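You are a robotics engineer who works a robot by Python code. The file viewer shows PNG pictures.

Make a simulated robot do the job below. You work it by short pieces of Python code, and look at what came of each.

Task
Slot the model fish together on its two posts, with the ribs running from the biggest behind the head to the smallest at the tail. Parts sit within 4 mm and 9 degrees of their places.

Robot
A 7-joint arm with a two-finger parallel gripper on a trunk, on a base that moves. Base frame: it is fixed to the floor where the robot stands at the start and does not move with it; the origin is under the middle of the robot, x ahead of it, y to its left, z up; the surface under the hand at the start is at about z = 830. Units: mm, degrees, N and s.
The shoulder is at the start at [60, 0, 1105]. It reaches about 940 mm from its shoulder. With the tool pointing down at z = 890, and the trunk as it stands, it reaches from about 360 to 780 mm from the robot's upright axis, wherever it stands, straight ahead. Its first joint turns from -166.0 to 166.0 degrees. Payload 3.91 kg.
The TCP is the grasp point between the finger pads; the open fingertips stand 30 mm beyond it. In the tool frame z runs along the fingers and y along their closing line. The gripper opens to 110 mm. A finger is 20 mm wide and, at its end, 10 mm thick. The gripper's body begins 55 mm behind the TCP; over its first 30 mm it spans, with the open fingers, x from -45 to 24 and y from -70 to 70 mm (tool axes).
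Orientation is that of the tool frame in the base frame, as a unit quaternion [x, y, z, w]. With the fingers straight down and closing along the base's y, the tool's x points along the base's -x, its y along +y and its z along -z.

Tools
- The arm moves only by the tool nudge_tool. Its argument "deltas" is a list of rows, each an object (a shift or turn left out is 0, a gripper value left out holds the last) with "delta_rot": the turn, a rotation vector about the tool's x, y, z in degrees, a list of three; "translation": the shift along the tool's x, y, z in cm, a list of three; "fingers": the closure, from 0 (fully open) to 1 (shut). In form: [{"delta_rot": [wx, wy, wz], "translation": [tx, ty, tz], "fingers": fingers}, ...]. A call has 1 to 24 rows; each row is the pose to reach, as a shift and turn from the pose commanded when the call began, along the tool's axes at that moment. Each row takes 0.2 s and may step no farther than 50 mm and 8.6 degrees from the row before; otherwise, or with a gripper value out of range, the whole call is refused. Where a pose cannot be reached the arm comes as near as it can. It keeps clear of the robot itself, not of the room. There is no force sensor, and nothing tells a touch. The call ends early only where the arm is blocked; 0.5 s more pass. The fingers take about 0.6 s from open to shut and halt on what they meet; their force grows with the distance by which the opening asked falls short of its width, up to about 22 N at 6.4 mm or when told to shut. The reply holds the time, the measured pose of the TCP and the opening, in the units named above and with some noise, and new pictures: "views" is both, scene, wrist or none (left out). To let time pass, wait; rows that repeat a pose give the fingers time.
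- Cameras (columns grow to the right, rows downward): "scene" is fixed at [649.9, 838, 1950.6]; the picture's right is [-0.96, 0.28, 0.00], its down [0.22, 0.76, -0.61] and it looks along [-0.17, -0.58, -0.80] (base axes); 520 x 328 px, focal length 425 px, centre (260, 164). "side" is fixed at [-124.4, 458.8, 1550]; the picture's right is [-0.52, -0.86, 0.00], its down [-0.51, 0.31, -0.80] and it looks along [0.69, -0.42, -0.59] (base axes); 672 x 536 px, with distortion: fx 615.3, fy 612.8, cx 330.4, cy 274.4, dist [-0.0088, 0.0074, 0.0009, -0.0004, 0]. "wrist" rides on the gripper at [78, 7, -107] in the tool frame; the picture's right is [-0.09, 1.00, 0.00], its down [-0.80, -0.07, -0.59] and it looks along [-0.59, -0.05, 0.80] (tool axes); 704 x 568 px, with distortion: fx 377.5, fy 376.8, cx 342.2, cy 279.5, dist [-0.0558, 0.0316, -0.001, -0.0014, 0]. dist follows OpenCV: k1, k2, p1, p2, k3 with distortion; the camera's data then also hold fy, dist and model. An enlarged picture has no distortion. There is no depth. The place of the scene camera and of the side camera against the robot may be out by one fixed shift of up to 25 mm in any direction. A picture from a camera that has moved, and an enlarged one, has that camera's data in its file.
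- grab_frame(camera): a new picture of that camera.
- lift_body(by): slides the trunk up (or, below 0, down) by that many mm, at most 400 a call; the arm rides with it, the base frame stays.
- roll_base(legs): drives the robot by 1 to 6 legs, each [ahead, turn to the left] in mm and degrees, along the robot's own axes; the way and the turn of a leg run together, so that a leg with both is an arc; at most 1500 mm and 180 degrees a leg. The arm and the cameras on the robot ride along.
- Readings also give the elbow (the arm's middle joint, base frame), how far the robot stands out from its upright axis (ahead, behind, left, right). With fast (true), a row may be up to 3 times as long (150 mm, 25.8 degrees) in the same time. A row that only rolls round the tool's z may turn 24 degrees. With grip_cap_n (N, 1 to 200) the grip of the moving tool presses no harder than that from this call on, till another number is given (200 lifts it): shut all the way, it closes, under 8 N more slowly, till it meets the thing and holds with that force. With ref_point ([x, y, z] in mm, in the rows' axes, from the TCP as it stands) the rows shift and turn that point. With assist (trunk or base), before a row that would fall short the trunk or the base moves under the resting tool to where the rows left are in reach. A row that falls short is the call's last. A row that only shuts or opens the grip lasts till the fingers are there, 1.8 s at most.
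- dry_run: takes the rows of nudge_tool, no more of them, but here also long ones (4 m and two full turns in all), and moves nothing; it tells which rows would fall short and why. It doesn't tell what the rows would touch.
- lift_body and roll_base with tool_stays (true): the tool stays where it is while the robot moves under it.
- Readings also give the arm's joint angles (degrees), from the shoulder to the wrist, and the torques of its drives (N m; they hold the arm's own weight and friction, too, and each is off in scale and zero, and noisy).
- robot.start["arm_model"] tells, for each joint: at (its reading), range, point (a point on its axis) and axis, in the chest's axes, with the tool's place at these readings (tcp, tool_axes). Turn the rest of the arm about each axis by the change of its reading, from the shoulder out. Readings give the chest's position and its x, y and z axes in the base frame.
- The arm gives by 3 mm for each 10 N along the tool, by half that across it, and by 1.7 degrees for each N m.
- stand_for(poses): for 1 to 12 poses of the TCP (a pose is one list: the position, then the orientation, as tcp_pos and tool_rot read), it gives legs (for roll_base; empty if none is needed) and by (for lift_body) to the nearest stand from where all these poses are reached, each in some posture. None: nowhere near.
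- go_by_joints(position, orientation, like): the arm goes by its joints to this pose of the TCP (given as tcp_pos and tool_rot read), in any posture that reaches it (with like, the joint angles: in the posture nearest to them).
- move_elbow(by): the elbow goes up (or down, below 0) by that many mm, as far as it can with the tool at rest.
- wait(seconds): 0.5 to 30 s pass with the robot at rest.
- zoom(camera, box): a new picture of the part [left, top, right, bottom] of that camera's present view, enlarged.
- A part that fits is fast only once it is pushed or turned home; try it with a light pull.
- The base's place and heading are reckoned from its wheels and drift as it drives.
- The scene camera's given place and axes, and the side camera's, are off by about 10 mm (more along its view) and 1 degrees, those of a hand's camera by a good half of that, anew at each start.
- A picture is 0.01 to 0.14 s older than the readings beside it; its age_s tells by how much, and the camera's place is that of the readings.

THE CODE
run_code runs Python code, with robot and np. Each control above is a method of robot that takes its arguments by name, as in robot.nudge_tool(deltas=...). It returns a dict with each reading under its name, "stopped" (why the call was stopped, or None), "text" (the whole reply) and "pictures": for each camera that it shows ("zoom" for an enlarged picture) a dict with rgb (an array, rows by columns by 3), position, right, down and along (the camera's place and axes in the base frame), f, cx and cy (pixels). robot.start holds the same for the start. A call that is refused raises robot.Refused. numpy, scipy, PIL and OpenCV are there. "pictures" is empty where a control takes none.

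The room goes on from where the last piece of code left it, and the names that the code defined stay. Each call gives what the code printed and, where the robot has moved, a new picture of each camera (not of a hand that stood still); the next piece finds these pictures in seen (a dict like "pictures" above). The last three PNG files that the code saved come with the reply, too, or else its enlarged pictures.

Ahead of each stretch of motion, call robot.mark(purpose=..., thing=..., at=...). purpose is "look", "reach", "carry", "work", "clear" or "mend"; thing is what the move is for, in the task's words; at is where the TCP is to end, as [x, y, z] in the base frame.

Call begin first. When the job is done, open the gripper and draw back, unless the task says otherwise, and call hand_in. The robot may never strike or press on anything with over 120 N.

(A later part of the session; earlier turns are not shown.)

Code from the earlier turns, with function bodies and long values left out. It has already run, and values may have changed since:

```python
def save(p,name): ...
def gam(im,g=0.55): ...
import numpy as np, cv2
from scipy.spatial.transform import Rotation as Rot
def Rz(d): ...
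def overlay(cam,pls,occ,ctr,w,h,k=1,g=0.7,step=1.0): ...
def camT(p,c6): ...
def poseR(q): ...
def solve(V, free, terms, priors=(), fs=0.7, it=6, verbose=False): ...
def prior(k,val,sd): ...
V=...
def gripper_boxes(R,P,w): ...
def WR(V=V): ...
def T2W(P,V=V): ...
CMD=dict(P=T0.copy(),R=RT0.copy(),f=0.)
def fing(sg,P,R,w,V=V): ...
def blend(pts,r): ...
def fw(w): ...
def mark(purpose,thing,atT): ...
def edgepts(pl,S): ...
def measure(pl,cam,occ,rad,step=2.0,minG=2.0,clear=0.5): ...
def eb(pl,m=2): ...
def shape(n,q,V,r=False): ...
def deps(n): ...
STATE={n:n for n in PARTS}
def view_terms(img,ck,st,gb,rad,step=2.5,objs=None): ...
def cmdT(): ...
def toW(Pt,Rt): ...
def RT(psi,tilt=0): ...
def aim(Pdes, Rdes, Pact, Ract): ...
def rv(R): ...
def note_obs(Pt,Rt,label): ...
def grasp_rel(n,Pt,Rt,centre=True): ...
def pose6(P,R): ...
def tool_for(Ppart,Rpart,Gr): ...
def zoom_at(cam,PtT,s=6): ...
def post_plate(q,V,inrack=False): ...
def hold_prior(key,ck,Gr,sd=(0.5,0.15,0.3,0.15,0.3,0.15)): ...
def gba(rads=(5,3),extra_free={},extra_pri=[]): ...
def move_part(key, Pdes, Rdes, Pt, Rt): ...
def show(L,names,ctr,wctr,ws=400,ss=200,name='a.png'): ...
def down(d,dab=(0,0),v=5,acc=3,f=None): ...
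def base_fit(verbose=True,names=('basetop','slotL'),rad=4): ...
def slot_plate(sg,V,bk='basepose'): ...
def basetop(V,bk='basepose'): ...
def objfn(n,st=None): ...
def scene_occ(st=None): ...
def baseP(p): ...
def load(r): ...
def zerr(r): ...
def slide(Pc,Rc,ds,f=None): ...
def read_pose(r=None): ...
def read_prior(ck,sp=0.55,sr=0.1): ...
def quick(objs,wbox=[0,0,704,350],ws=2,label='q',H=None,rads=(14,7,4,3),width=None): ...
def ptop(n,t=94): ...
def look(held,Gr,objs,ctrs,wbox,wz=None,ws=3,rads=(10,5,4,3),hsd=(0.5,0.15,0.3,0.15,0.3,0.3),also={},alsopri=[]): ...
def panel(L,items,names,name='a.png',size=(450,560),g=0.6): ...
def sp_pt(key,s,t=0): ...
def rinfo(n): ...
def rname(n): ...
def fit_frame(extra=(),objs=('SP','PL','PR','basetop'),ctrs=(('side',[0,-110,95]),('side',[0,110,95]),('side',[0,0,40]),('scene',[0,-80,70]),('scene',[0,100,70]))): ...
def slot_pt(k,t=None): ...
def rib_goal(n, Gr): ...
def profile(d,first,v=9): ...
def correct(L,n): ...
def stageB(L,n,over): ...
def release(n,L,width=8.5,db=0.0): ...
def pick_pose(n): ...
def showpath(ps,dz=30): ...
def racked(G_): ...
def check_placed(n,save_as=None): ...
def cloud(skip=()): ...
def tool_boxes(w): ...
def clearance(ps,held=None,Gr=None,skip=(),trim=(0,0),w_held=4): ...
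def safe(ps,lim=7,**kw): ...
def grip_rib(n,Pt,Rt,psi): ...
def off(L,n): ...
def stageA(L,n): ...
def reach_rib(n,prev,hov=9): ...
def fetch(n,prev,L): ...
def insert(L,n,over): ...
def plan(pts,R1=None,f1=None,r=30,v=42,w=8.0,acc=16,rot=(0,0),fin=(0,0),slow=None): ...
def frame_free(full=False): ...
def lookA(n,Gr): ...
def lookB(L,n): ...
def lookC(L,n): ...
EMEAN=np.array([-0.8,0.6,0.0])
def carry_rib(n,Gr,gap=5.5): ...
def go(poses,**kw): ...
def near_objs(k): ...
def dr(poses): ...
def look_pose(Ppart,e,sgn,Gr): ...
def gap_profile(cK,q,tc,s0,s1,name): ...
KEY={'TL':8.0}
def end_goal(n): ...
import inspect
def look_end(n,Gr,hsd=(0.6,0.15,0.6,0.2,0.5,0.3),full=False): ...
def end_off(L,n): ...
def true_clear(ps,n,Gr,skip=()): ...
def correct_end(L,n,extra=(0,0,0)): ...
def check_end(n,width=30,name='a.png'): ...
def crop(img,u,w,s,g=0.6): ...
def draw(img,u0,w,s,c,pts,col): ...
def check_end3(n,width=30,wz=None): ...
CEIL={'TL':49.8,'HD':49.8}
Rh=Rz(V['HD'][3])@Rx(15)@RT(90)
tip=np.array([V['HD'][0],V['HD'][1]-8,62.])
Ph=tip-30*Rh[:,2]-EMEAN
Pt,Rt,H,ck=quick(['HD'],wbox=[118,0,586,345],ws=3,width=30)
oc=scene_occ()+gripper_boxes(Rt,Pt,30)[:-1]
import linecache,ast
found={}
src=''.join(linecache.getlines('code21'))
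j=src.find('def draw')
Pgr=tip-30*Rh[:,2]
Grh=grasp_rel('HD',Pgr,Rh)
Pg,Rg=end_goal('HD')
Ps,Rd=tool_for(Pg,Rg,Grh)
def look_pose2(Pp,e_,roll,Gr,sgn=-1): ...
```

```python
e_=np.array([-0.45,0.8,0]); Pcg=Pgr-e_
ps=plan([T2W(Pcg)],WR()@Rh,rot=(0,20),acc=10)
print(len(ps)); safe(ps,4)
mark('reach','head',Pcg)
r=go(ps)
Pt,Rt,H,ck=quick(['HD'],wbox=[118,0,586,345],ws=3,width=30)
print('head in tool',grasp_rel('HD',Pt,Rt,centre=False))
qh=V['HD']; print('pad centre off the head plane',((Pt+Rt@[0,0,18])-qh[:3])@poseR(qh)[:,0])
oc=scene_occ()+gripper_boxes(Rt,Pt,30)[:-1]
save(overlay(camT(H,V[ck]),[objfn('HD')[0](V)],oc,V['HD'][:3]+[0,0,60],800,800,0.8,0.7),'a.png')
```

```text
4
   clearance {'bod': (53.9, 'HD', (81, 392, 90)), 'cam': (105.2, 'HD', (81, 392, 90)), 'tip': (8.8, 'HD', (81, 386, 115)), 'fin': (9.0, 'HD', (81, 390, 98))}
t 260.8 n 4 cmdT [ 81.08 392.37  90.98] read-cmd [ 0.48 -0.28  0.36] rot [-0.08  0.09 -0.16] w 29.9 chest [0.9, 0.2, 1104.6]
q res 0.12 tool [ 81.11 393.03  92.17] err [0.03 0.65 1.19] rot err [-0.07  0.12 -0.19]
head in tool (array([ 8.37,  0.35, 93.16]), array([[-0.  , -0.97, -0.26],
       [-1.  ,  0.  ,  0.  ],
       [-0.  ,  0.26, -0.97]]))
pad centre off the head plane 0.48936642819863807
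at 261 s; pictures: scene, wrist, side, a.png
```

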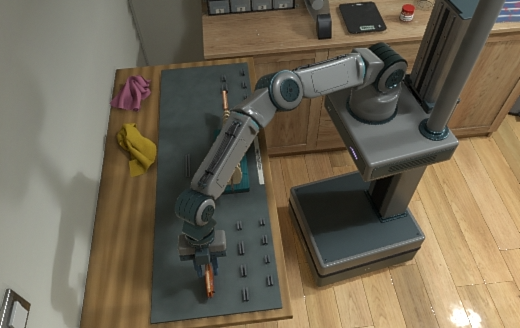

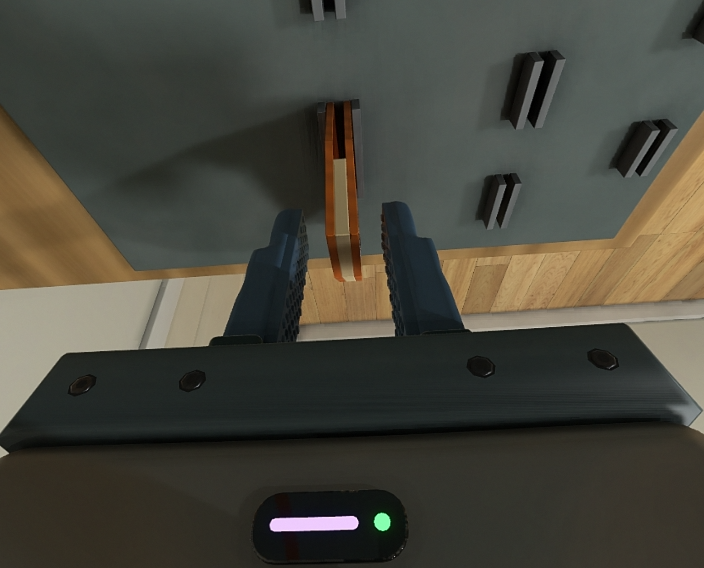

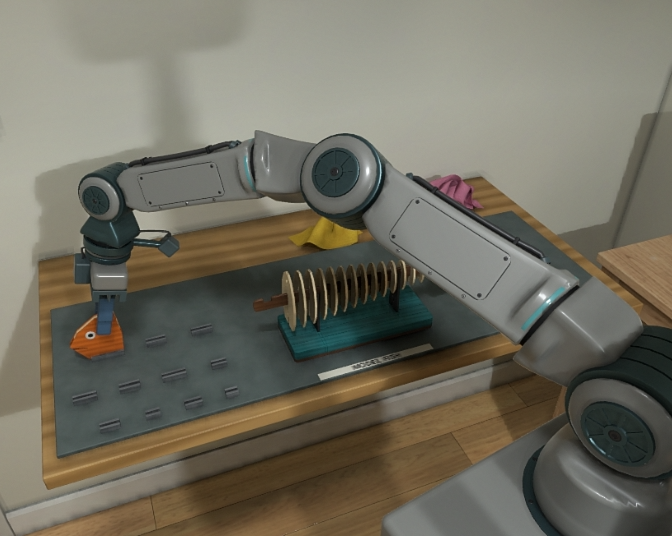

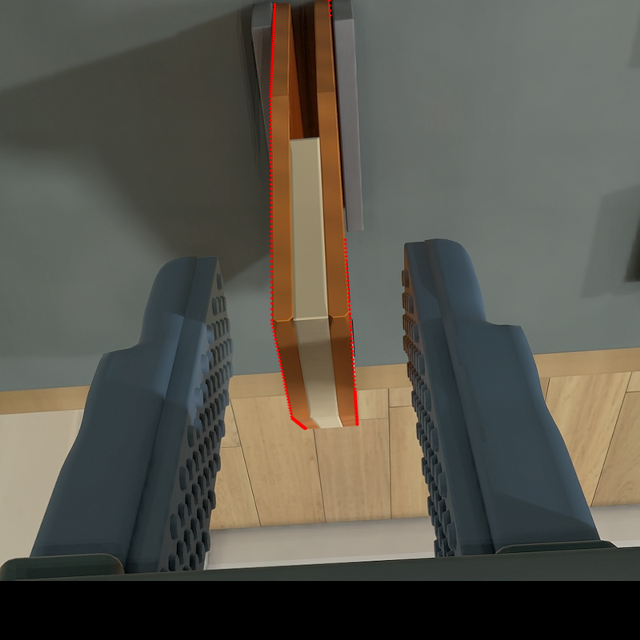

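```python
Gh=grasp_rel('HD',Pt,Rt)
r=go([(CMD['P'],CMD['R'],1.0)]); print('grip',r['grip_width']); assert 8<r['grip_width']<11.5
Pp=np.array([-42,250,145.]); Pl,Rl=look_pose2(Pp,-24,-10,Gh)
P0,R0=cmdT()
ps=plan([T2W(P0+[0,0,48]),T2W(Pl)],WR()@Rl,r=[(28,50)],rot=(20,0),acc=14,slow=(10,8))
print(len(ps)); true_clear(ps,'HD',Gh); safe(ps,7,held='HD',Gr=Gh,w_held=11,trim=(30,0))
mark('look','head',Pl)
r=go(ps); print(r['stopped'],r['grip_width'],r['joint angles'])
iS=zoom_at('side',Pp); save(gam(iS['rgb'],0.6),'a.png')
```

```text
t 261.3 n 1 cmdT [ 81.08 392.37  90.98] read-cmd [ 0.57 -0.77  0.36] rot [-0.08  0.07 -0.  ] w 10.1 chest [0.8, 0.0, 1104.6]
grip 10.1
18
[ 81.1 392.4  96.9] clear 216.3 SP lowest 4.7 part angles [-0.1  0.   0.1]
[ 81.1 392.4 106. ] clear 215.4 SP lowest 13.8 part angles [-0.1  0.   0.1]
[ 79.4 389.5 124.4] clear 208.3 SP lowest 31.1 part angles [-3.7  2.5 -1.6]
[ 73.6 379.5 136.8] clear 193.7 SP lowest 42.0 part angles [-9.8  6.2 -4.6]
[ 67.3 368.7 143.5] clear 179.2 SP lowest 47.7 part angles [-16.2   9.6  -8. ]
[ 61.3 358.3 147.7] clear 164.2 SP lowest 51.3 part angles [-22.8  12.7 -11.9]
[ 55.5 348.4 150.6] clear 150.8 SP lowest 54.1 part angles [-29.7  15.2 -16.1]
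[ 50.  338.8 153.1] clear 139.7 SP lowest 57.1 part angles [-36.9  17.2 -20.7]
[ 44.6 329.5 155.6] clear 131.2 SP lowest 60.4 part angles [-44.3  18.7 -25.5]
[ 39.2 320.3 158. ] clear 124.6 SP lowest 64.2 part angles [-51.8  19.5 -30.5]
[ 33.9 311.1 160.5] clear 119.4 SP lowest 68.5 part angles [-59.4  19.7 -35.7]
[ 28.4 301.7 162.9] clear 116.1 SP lowest 73.2 part angles [-67.   19.3 -40.8]
[ 22.8 292.  165.5] clear 114.1 SP lowest 78.3 part angles [-74.5  18.2 -45.7]
[ 16.9 281.7 168.2] clear 112.7 SP lowest 84.0 part angles [-81.8  16.5 -50.5]
[ 10.4 270.6 171.2] clear 104.2 SP lowest 90.1 part angles [-88.9  14.3 -54.9]
[  3.  257.8 174.6] clear 89.9 SP lowest 94.2 part angles [-95.7  11.6 -59. ]
[ -5.5 243.3 178.4] clear 75.0 SP lowest 98.6 part angles [-101.7    8.8  -62.4]
[ -9.  237.1 180. ] clear 69.7 SP lowest 100.5 part angles [-103.6    7.8  -63.4]
   clearance {'bod': (55.6, 'B', (-9, 237, 180)), 'cam': (107.5, 'SP', (81, 392, 91)), 'tip': (74.4, 'SP', (-9, 237, 180)), 'fin': (72.9, 'SP', (-9, 237, 180)), 'hel': (65.2, 'SP', (-9, 237, 180))}
t 265.4 n 18 cmdT [ -9.03 237.15 180.02] read-cmd [ 0.05 -0.8  -0.08] rot [-0.04 -0.09  0.03] w 10.1 chest [0.6, 0.4, 1106.4]
None 10.1 [3.9, 62.3, 39.3, 61.4, 5.0, 93.7, 45.6]
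at 265 s; pictures: scene, wrist, side, a.png
```

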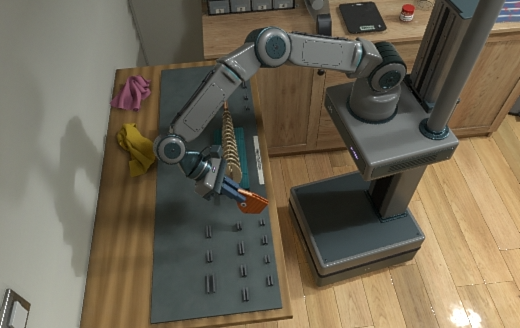

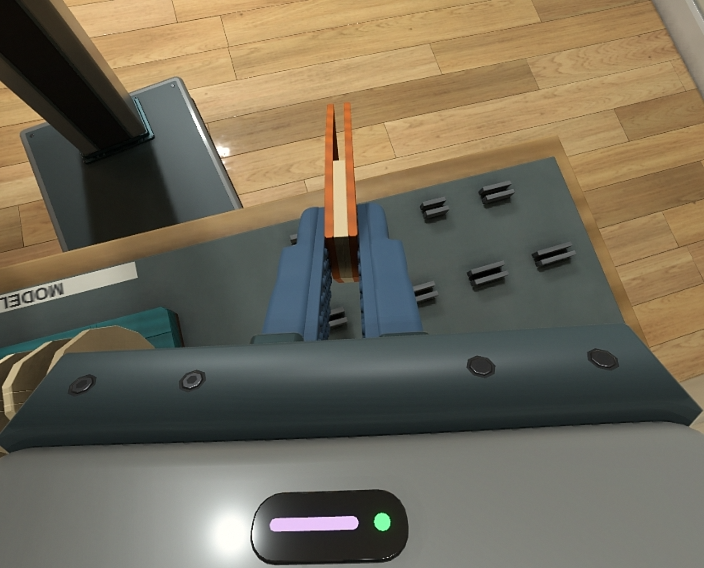

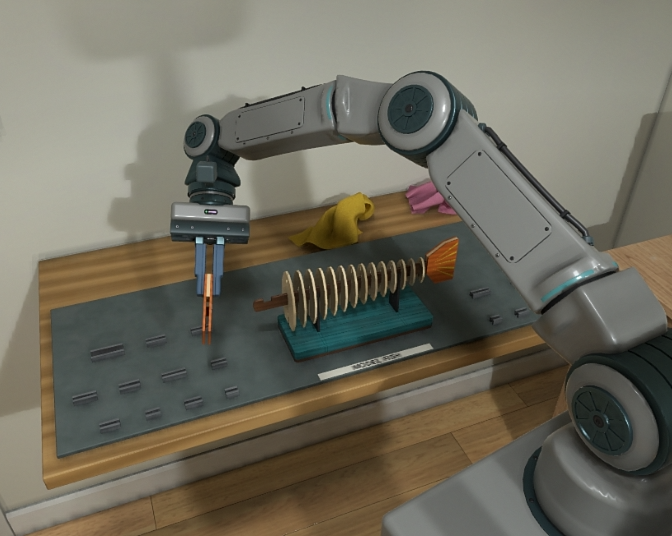

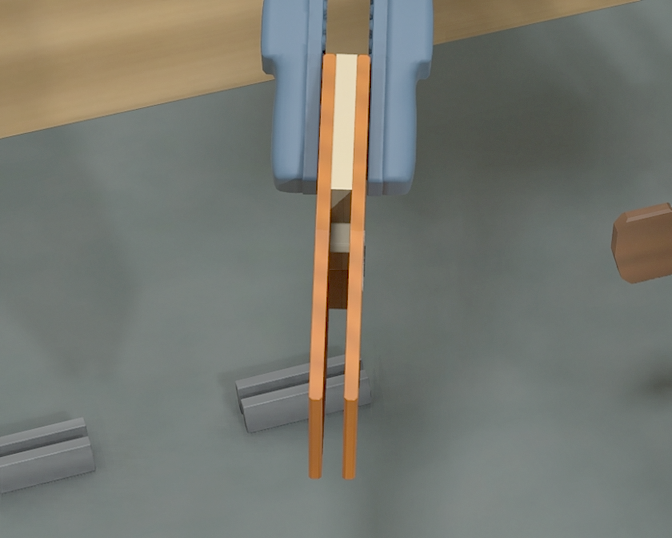

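```python
Pt,Rt=read_pose(); STATE['HD']='HD@k'; V['HD@k']=pose6(Pt+Rt@Gh[0],Rt@Gh[1]); q0=V['HD@k'].copy()
iS=zoom_at('side',Pp); iS['rgb']=np.mean([iS['rgb']]+[zoom_at('side',Pp)['rgb'] for _ in range(3)],0).astype(np.uint8); iC=zoom_at('scene',Pp)
gb=gripper_boxes(Rt,Pt,11)
for rad in (12,7,4,3):
    terms=view_terms(iS,'cS',STATE,gb,rad,1.2,['HD'])+view_terms(iC,'cC',STATE,gb,rad,1.2,['HD'])
    e,sd=solve(V,{'HD@k':None},terms,[prior('HD@k',q0,[1.5,1.5,1.5,.5,.5,.5])],fs=max(.5,rad/5))
q=V['HD@k']; print(q,q-q0,e,[round(sd[('HD@k',i)],2) for i in range(6)])
cK=camT(iS,V['cS'])
gap_profile(cK,q,49.8,-60,50,'b.png')
R=poseR(q); cam_l=(cK['position']-q[:3])@R; print('camera in head frame',cam_l)
def on_ceil(s,t): return s+(cam_l[1]-s)*(49.8-t)/(cam_l[2]-t)
for s,t in V['headp'].reshape(-1,2): print('vertex',round(s,1),round(t,1),'appears at s=%.1f'%on_ceil(s,t))
oc=scene_occ()+gb[:-1]
save(np.hstack([overlay(cK,[objfn('HD')[0](V)],oc,Pp,300,520,1.3,0.6),cv2.resize(overlay(camT(iC,V['cC']),[objfn('HD')[0](V)],oc,Pp,320,320,2,0.6),(676,676))]),'a.png')
```

```text
[ -79.33  262.8   124.53 -103.34    8.24  -63.02] [ 2.33  0.95 -0.9   0.17  0.5   0.29] 0.3462064228910547 [np.float64(0.14), np.float64(0.05), np.float64(0.17), np.float64(0.05), np.float64(0.05), np.float64(0.21)]
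code68:10: RuntimeWarning: invalid value encountered in power
  p=np.mean(out,0); lum=(p/255)**0.6@[.3,.5,.2]*255; g=gaussian_filter1d(lum,4,order=1)*10
elev -23.942303514188968 off-plane -0.4131674195613397
  s=-37.4  step 7.5 [218. 199. 154.] [173. 156. 122.]
  s=-36.0  step -103.7 [223. 204. 160.] [77. 64. 46.]
  s=-34.8  step 6.0 [132. 116.  85.] [74. 62. 45.]
  s=-32.7  step -4.9 [75. 62. 45.] [64. 52. 36.]
  s=-30.0  step -8.3 [63. 50. 34.] [49. 35. 22.]
  s=-27.8  step -7.6 [50. 36. 22.] [41. 26. 14.]
  s=-21.3  step -2.0 [36. 23. 11.] [32. 21. 10.]
  s=-18.7  step -2.4 [32. 21. 10.] [41. 32. 20.]
  s=-17.3  step 49.9 [30. 20.  9.] [87. 79. 63.]
  s=-6.2  step 3.8 [86. 78. 63.] [86. 77. 62.]
  s=-5.2  step -4.4 [86. 78. 63.] [82. 73. 58.]
  s=-4.0  step -5.8 [87. 78. 63.] [78. 69. 54.]
  s=-0.6  step -50.2 [76. 68. 52.] [31. 15.  4.]
  s=0.8  step 3.8 [37. 23. 11.] [32. 15.  5.]
  s=21.6  step 1.5 [31. 13.  3.] [32. 13.  4.]
  s=31.5  step 1.9 [33. 15.  5.] [29. 13.  3.]
  s=32.3  step -4.2 [33. 15.  5.] [37. 28. 21.]
  s=33.7  step 49.1 [31. 14.  4.] [64. 68. 64.]
  s=35.3  step -2.6 [61. 59. 53.] [60. 65. 61.]
camera in head frame [  -6.46 -818.77 -313.75]
vertex -29.9 -0.0 appears at s=95.3
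vertex 19.9 -0.0 appears at s=153.0
vertex 46.2 38.5 appears at s=74.0
vertex 30.0 61.7 appears at s=3.1
vertex 0.0 82.7 appears at s=-68.0
vertex -29.0 88.7 appears at s=-105.4
vertex -34.1 40.9 appears at s=-14.4
at 265 s; pictures: b.png, a.png
```

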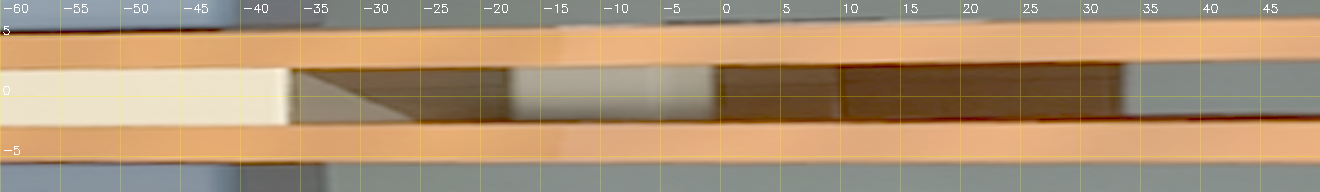

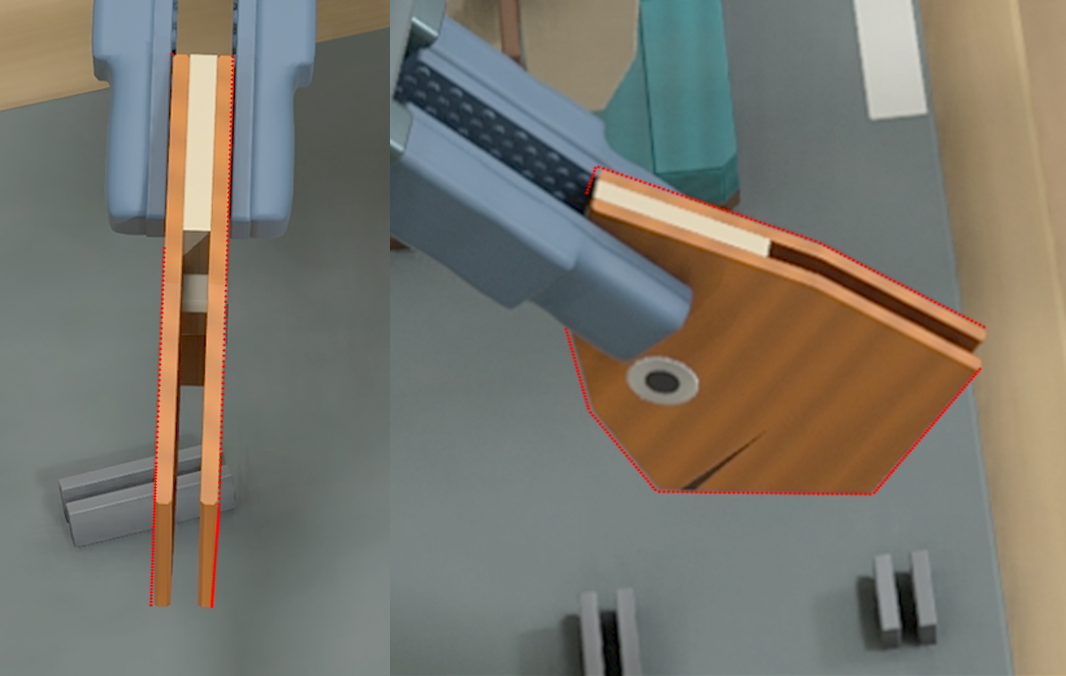

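```python
n='HD'; KEY['HD']=-8.0; KD=7.0
Pg,Rg=end_goal(n); Ps,Rd=tool_for(Pg,Rg,Gh)
Pd=Ps+[0,0,CEIL[n]+6]-EMEAN
ps=plan([T2W(Pd+[0,8,34]),T2W(Pd)],WR()@Rd,r=[(50,28)],rot=(0,24),acc=14)
print(len(ps),Pg,Ps); true_clear(ps,n,Gh); print(clearance(ps,held=n,Gr=Gh,trim=(0,25),w_held=11))
```

```text
17 [ -1.11 160.36  59.13] [ -1.17 144.46 151.3 ]
[ -8.5 231.7 183.9] clear 66.4 SP lowest 103.9 part angles [-99.6   9.8 -61.2]
[ -7.8 225.  188.7] clear 63.0 SP lowest 108.2 part angles [-92.8  12.8 -57.3]
[ -7.2 219.5 192.6] clear 60.9 SP lowest 110.1 part angles [-85.8  15.4 -53. ]
[ -6.7 214.6 196.2] clear 59.8 SP lowest 110.6 part angles [-78.5  17.3 -48.3]
[ -6.3 209.9 199.5] clear 57.6 SP lowest 111.1 part angles [-71.   18.7 -43.4]
[ -5.8 205.5 202.7] clear 54.4 SP lowest 111.8 part angles [-63.4  19.5 -38.3]
[ -5.4 201.2 205.8] clear 50.4 SP lowest 112.8 part angles [-55.7  19.6 -33.1]
[ -4.9 196.9 208.8] clear 45.3 SP lowest 114.2 part angles [-48.   19.1 -28. ]
[ -4.5 192.6 211.9] clear 39.3 SP lowest 116.2 part angles [-40.4  17.9 -23. ]
[ -4.1 188.2 215. ] clear 33.8 SP lowest 118.6 part angles [-33.1  16.1 -18.2]
[ -3.6 183.5 218. ] clear 28.6 SP lowest 121.5 part angles [-25.9  13.8 -13.8]
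[ -3.1 178.4 220.9] clear 24.7 SP lowest 124.8 part angles [-19.1  10.9  -9.7]
[ -2.5 172.6 223.8] clear 23.2 SP lowest 128.5 part angles [-12.5   7.7  -6. ]
[ -1.9 165.5 226.3] clear 24.6 SP lowest 132.3 part angles [-6.2  4.  -2.8]
[ -1.  155.5 226.5] clear 20.4 B lowest 134.3 part angles [-0.2  0.  -0. ]
[ -0.4 145.5 214.1] clear 9.3 B lowest 122.0 part angles [-0.2  0.  -0. ]
[ -0.4 143.9 207.1] clear 6.1 SP lowest 114.9 part angles [-0.2  0.  -0. ]
{'bod': (56.1, 'B', (-8, 236, 180)), 'cam': (134.6, 'R3', (0, 143, 207)), 'tip': (60.2, 'B', (-1, 160, 226)), 'fin': (71.9, 'SP', (-7, 226, 187)), 'hel': (13.3, 'SP', (-1, 160, 226))}
at 265 s; pictures: none, as the robot has not moved
```

```python
mark('carry','head',Ps)
r=go(ps); print(r['stopped'],r['grip_width'])
L=look_end(n,Gh); end_off(L,n)
q=V[L['key']]
panel(L,[(0,q[:3]+[0,-15,20],500),(1,q[:3]+[0,0,25],700),(2,q[:3]+[0,0,25],380)],['HD','SP','B'])
```

```text
t 269.1 n 17 cmdT [ -0.37 143.86 207.1 ] read-cmd [-0.5   1.14  0.74] rot [ 0.18 -0.24  0.09] w 10.1 chest [1.7, 0.0, 1105.4]
None 10.1
HD@100 tool [ -1.73 145.14 207.84] err [-1.36  1.28  0.74] rot err [ 0.09 -0.37  0.17]
  part [ -1.31 161.83 115.82  -0.01  -0.4   -0.2 ] sd [0.05 0.06 0.05 0.07 0.05 0.08] res 0.25 in hand moved [-0.65  0.18  0.05] [ 0.02  0.29 -0.02]
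OFF tab [-0.46  1.65 56.72] foot [-0.19  1.5  56.69] angles [ 0.16 -0.4  -0.2 ] spine [-1.65  0.27 86.56 -0.17  0.1   0.01]
at 269 s; pictures: scene, wrist, side, a.png
```

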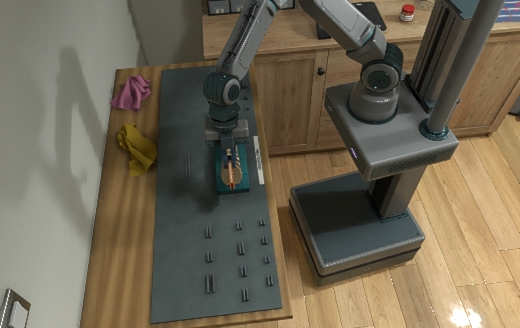

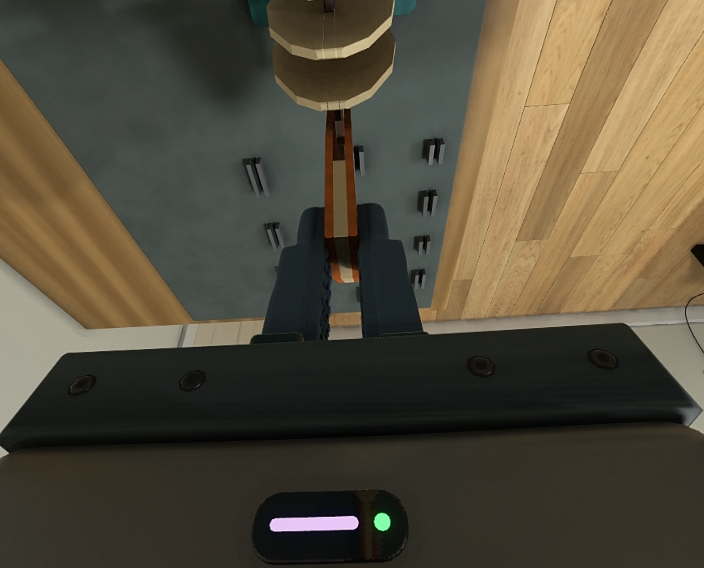

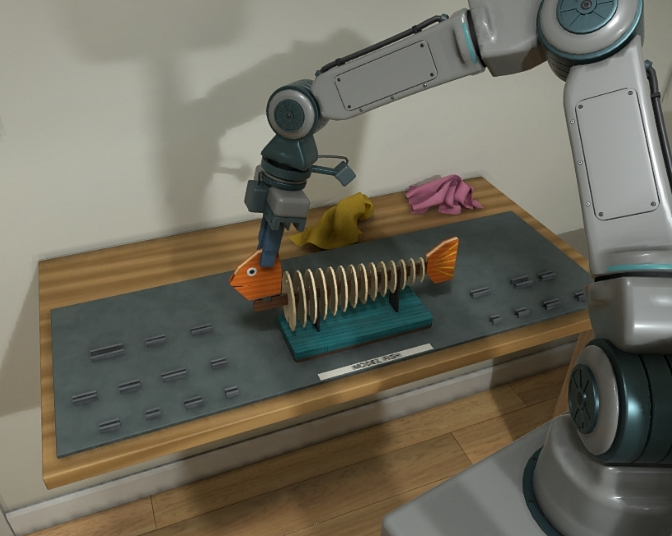

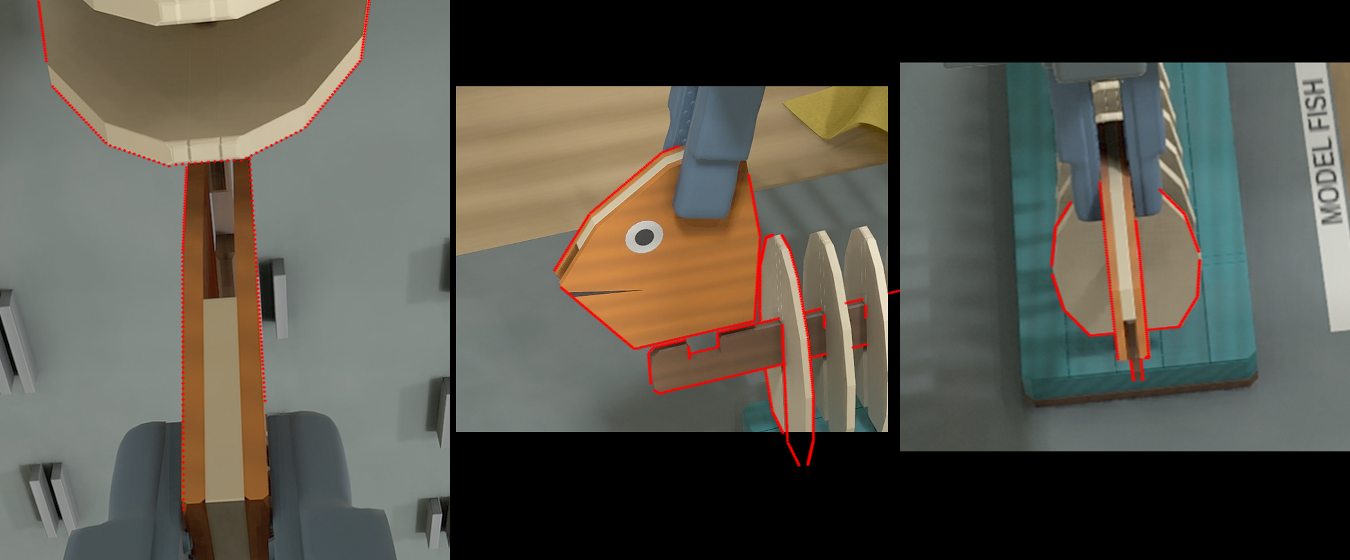

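```python
Pc,Rc,h,Pg=correct_end(L,n)
print(Pc-cmdT()[0],rv(Rc@cmdT()[1].T),h,Pg)
G1=L['G']
r=slide(Pc,Rc,[2.5,5,7.5,9.8])
L=look_end(n,G1,full=True); end_off(L,n)
q=V[L['key']]
panel(L,[(0,q[:3]+[0,-15,20],500),(1,q[:3]+[0,0,25],700),(2,q[:3]+[0,0,25],380)],['HD','SP','B'])
```

```text
[ 0.47 -1.45  0.68] [ 0.25  0.19 -0.07] 115.81913494264163 [ -1.12 160.33  59.13]
t 270.2 n 4 cmdT [  0.11 142.41 197.98] read-cmd [-1.48 -0.96 -0.44] rot [-0.06 -0.42  0.07] w 10.1 chest [1.6, 0.0, 1105.4]
   j2 -16.78 j4 -5.67 zerr -0.4
HD@101 tool [ -1.06 142.45 198.64] err [-1.16  0.04  0.66] rot err [-0.14 -0.5   0.11]
  part [ -0.67 159.33 106.9   -0.04  -0.36  -0.17] sd [0.05 0.06 0.05 0.07 0.05 0.08] res 0.22 in hand moved [-0.23 -0.05 -0.22] [ 0.01 -0.02 -0.11]
OFF tab [-0.06 -0.77 48.02] foot [ 0.2 -0.9 48. ] angles [ 0.13 -0.36 -0.17] spine [-1.38  0.17 86.31 -0.17  0.1   0.02]
at 270 s; pictures: scene, wrist, side, a.png
```

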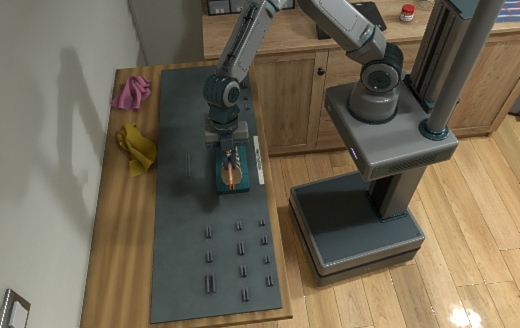

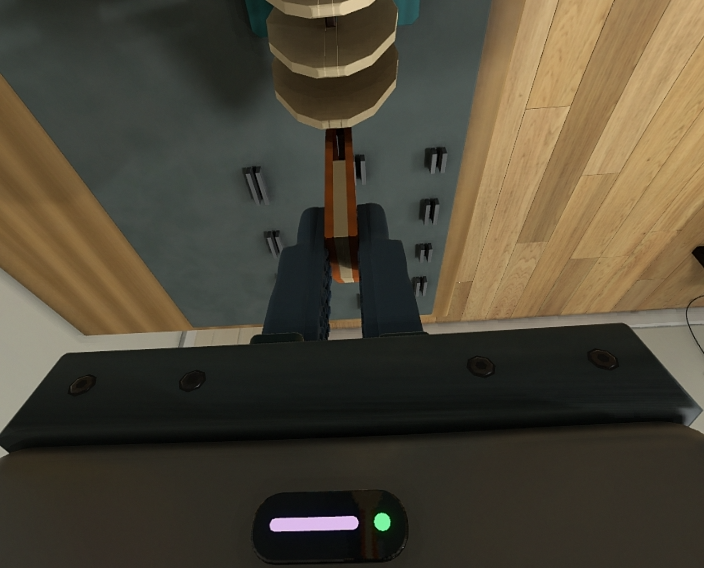

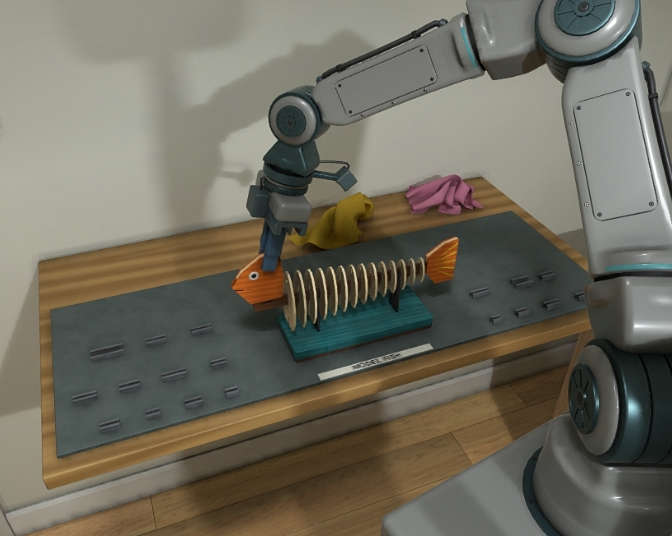

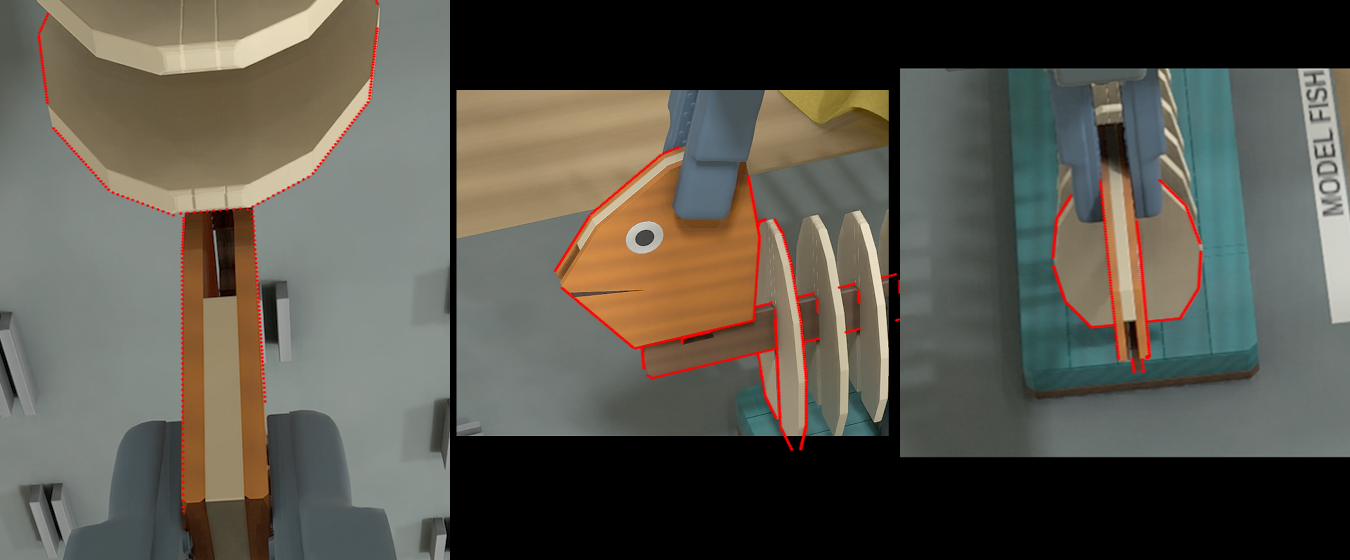

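```python
Pc,Rc,h,Pg=correct_end(L,n)
print(Pc-cmdT()[0],rv(Rc@cmdT()[1].T),h,Pg)
G1=L['G']
d=h-Pg[2]-10.2; ds=profile(d,[2.5,5.5],v=8); print(ds)
r=slide(Pc,Rc,ds)
L=look_end(n,G1,full=True); end_off(L,n)
q=V[L['key']]
panel(L,[(0,q[:3]+[0,-15,60],500),(1,q[:3]+[0,0,35],700),(2,q[:3]+[0,0,35],380)],['HD','SP','B'])
```

```text
[0.14 0.32 0.61] [ 0.09  0.09 -0.07] 106.89621078841074 [ -0.87 160.23  58.9 ]
[2.5, 5.5, 8.5, 14.5, 22.5, 30.5, np.float64(34.87871729179015), np.float64(37.79786215298358)]
t 272.1 n 8 cmdT [  0.25 142.73 160.8 ] read-cmd [ 0.8  -0.05 -0.16] rot [-0.12  0.08  0.06] w 10.1 chest [1.6, 0.0, 1105.9]
   j2 -17.36 j4 -5.38 zerr -0.2
HD@102 tool [  0.32 143.13 161.21] err [0.07 0.4  0.42] rot err [-0.19  0.18  0.13]
  part [ -0.45 159.72  69.18   0.18   0.23  -0.1 ] sd [0.08 0.07 0.06 0.08 0.06 0.08] res 0.3 in hand moved [ 0.43 -0.05  0.2 ] [ 0.1  -0.03 -0.31]
OFF tab [ 0.48 -0.48 10.26] foot [ 0.26 -0.55 10.25] angles [ 0.38  0.23 -0.1 ] spine [-1.34  0.21 86.29 -0.21  0.1   0.04]
at 272 s; pictures: scene, wrist, side, a.png
```

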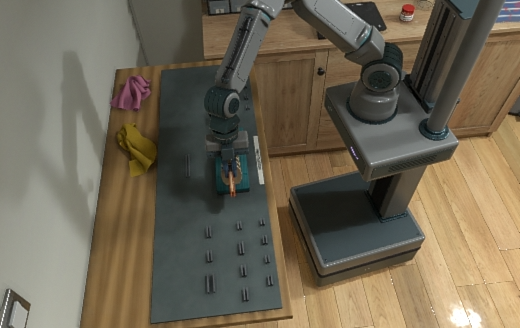

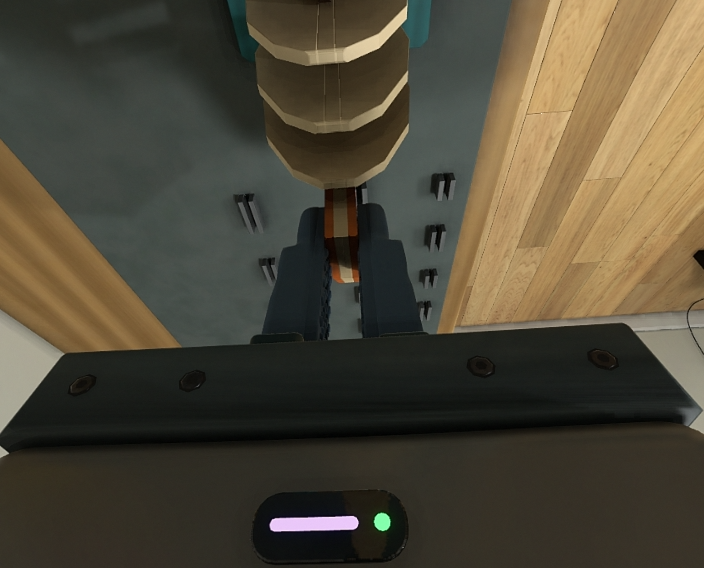

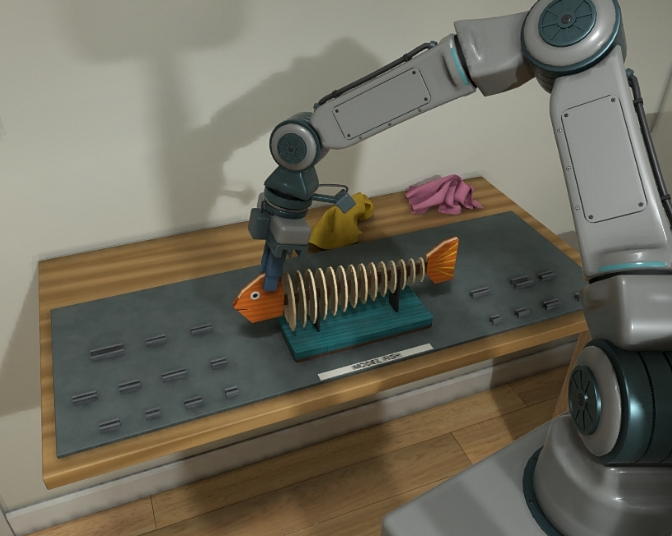

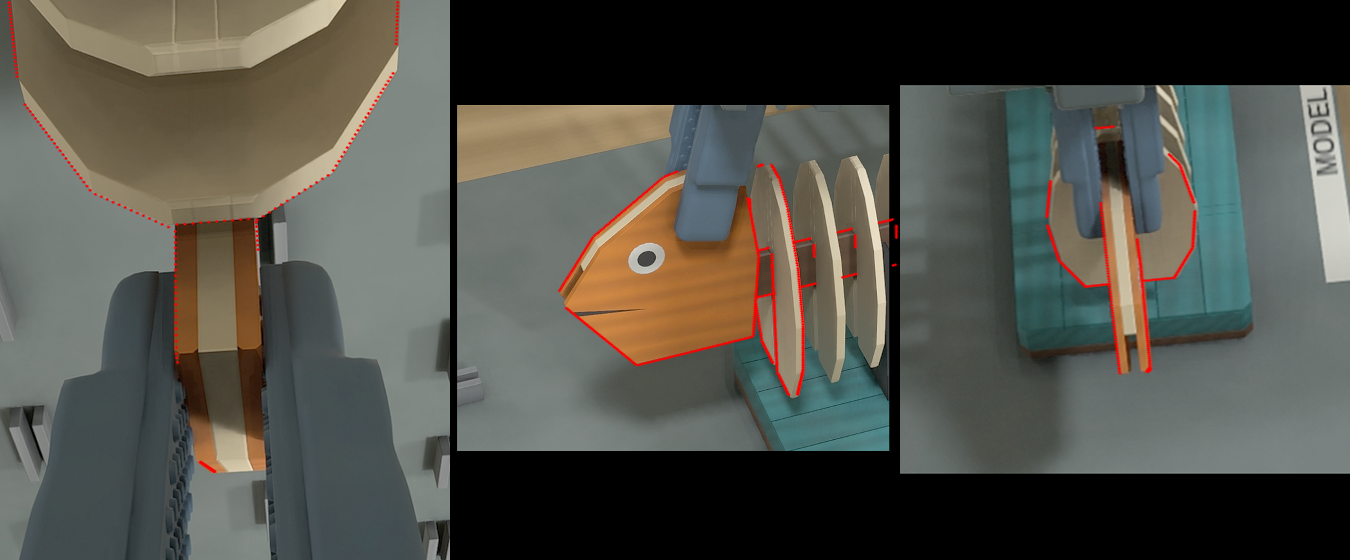

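```python
Pc,Rc,h,Pg=correct_end(L,n)
P0,R0=cmdT(); print(Pc-P0,rv(Rc@R0.T),h,Pg)
Pc=P0+np.array([-0.3,0.45,0]); Rc=Rz(-0.25)@R0
G1=L['G']
r=slide(Pc,Rc,[1.8,3.5,5.0,6.4])
L=look_end(n,G1,full=True); end_off(L,n)
q=V[L['key']]
panel(L,[(1,q[:3]+[0,0,40],600),(3,[0,-130,100],600),(4,[0,90,80],600)],['HD','SP','B','TL'])
```

```text
[-0.26  0.28  0.39] [-0.01 -0.12 -0.32] 69.17593359102513 [ -0.72 160.27  58.93]
t 273.3 n 4 cmdT [ -0.05 143.18 154.4 ] read-cmd [-0.49 -0.67  0.14] rot [-0.12  0.12 -0.01] w 10.1 chest [1.7, -0.1, 1105.9]
   j2 -17.04 j4 -5.48 zerr 0.1
HD@103 tool [  0.16 142.59 155.67] err [ 0.21 -0.59  1.28] rot err [-0.19  0.18  0.02]
  part [ -0.82 159.94  62.87  -0.8   -0.18  -0.28] sd [0.08 0.06 0.07 0.11 0.07 0.08] res 0.24 in hand moved [-0.54  0.31  0.94] [0.55 0.17 0.49]
OFF tab [-0.44  0.16  4.55] foot [-0.22 -0.05  4.51] angles [-0.61 -0.18 -0.28] spine [-1.16 -0.1  86.02 -0.19  0.1  -0.07]
at 273 s; pictures: scene, wrist, side, a.png
```

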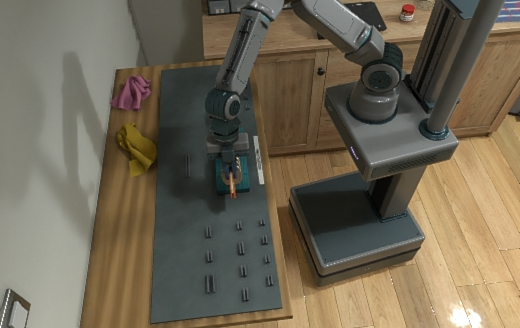

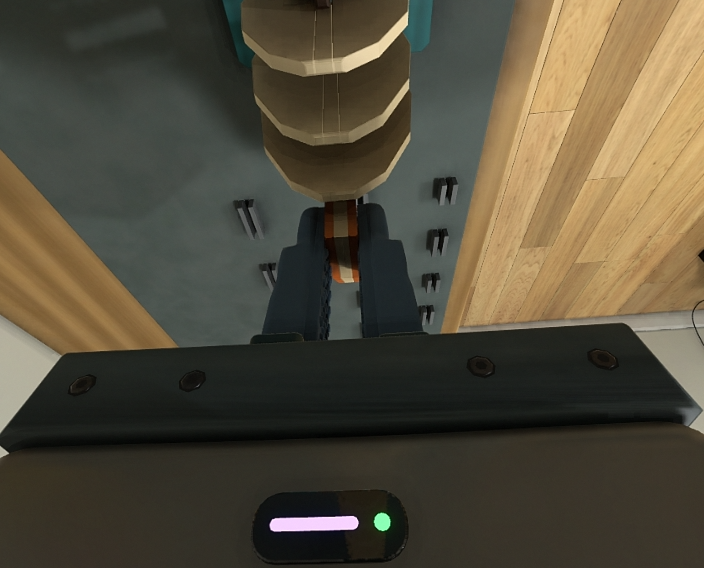

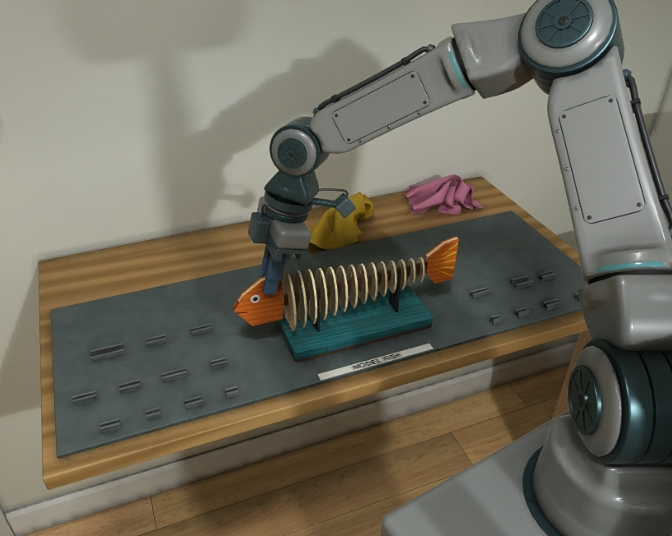

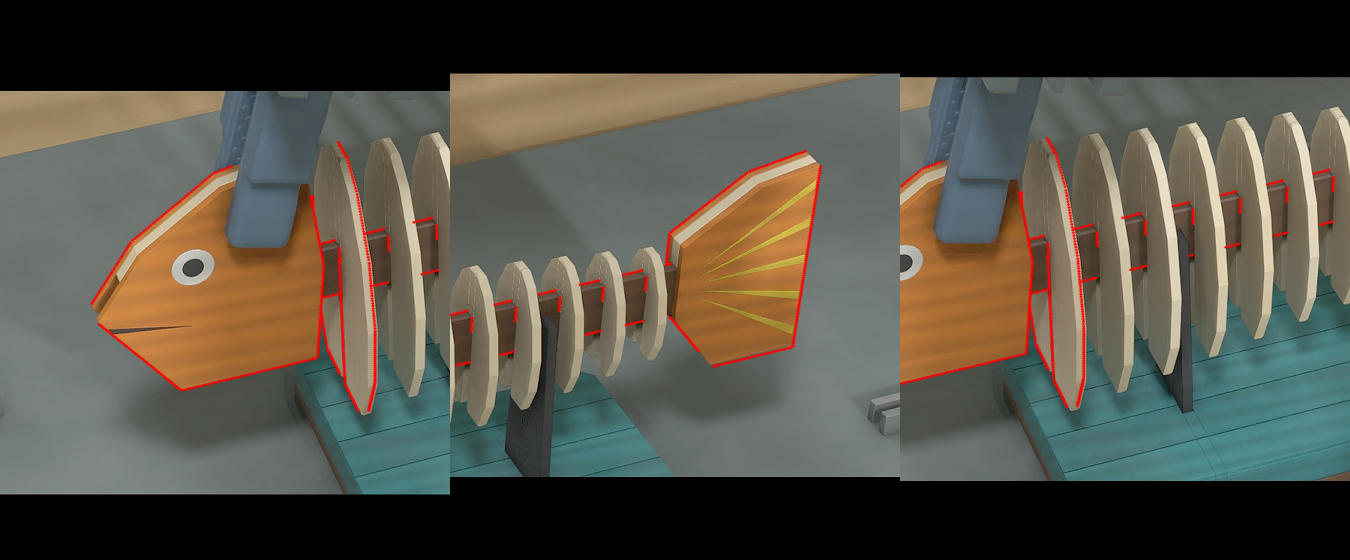

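```python
P0,R0=cmdT(); G1=L['G']
r=slide(P0+[-0.1,0.2,0],R0,[1.8,3.2])
L=look_end(n,G1,full=True); end_off(L,n)
q=V[L['key']]
panel(L,[(1,q[:3]+[0,0,40],600),(3,[0,-130,100],600),(4,[0,90,80],600)],['HD','SP','B','TL'])
```

```text
t 273.9 n 2 cmdT [ -0.15 143.38 151.2 ] read-cmd [ 1.21  1.03 -0.56] rot [-0.12  0.12 -0.01] w 10.1 chest [1.6, 0.0, 1105.9]
   j2 -17.88 j4 -5.23 zerr -0.6
HD@104 tool [  0.58 143.98 151.77] err [0.73 0.6  0.58] rot err [-0.18  0.22 -0.04]
  part [ -0.29 160.87  60.82  -0.95  -0.21  -0.3 ] sd [0.08 0.06 0.07 0.11 0.07 0.08] res 0.22 in hand moved [-0.01 -0.13 -1.92] [0.09 0.03 0.07]
OFF tab [-0.16  0.48  1.89] foot [0.09 0.25 1.85] angles [-0.67 -0.21 -0.3 ] spine [-1.2   0.57 86.27 -0.28  0.1   0.06]
at 274 s; pictures: scene, wrist, side, a.png
```

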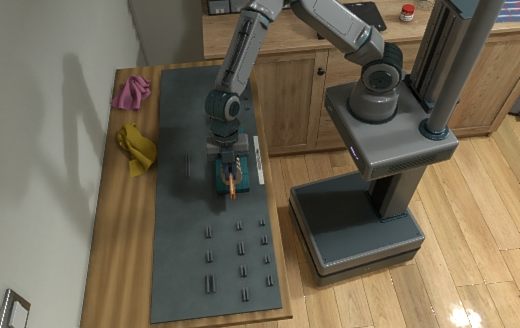

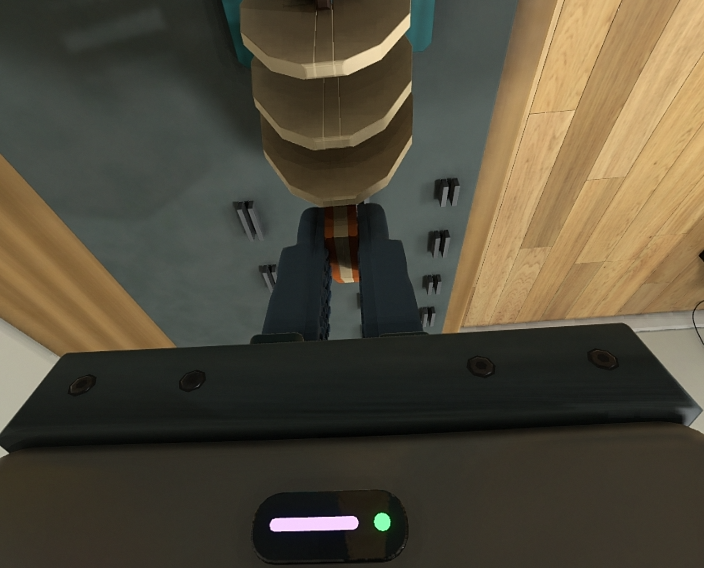

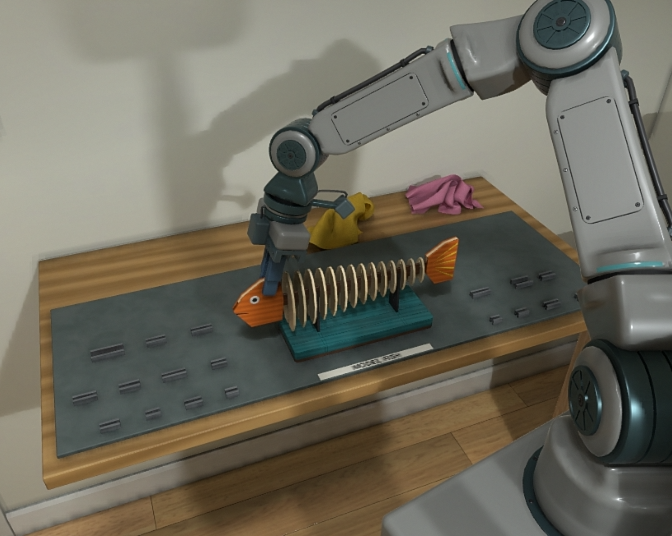

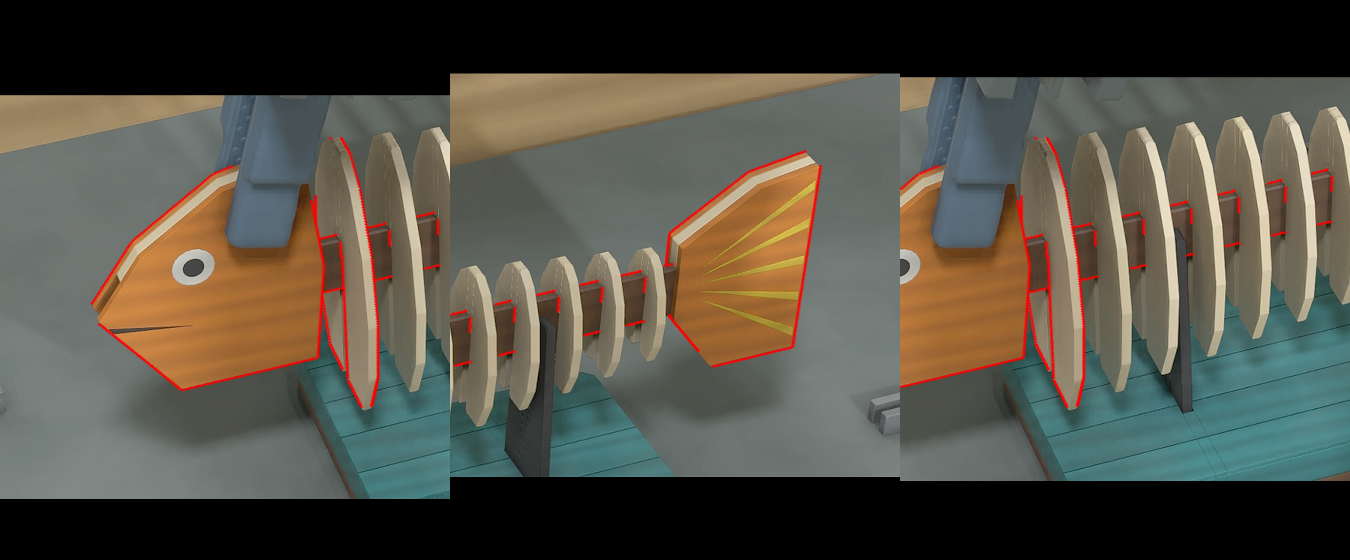

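```python
V['HD@p']=V[L['key']].copy(); V['HD@p'][2]-=1.0; STATE['HD']='HD@p'
P0,R0=cmdT()
mark('clear','head',P0+[0,0,70])
r=go([(CMD['P'],CMD['R'],fw(32))])
ck=check_end3('HD',width=32)
q=V['HD@p']; R=poseR(q); c=q[:3]+[0,0,40]
iS=zoom_at('side',c); iC=zoom_at('scene',c); gb=gripper_boxes(R0,P0,32); oc=scene_occ()+gb[:-1]; pls=[objfn(m)[0](V) for m in ('HD','SP')]
save(np.hstack([cv2.resize(overlay(camT(i,V[kk]),pls,oc,c,w_,w_,600/w_,0.7),(600,600)) for (i,kk),w_ in zip(((iS,'cS'),(iC,'cC')),(520,320))]),'a.png')
```

```text
t 274.5 n 1 cmdT [ -0.15 143.38 151.2 ] read-cmd [2.71 0.58 1.84] rot [-0.12  0.12 -0.01] w 32.1 chest [1.6, 0.0, 1105.9]
q res 0.41 tool [  0.73 144.02 153.26] err [0.88 0.63 2.06] rot err [-0.17  0.18 -0.02]
HD [ -0.16 159.79  57.2   -0.2    0.09  -0.48] res 0.27
OFF tab [ 1.02 -0.21 -1.96] foot [ 0.96 -0.57 -2.02] angles [-0.02  0.09 -0.48] spine [-1.67  0.32 86.55 -0.18  0.1   0.05]
at 275 s; pictures: scene, wrist, side, a.png
```

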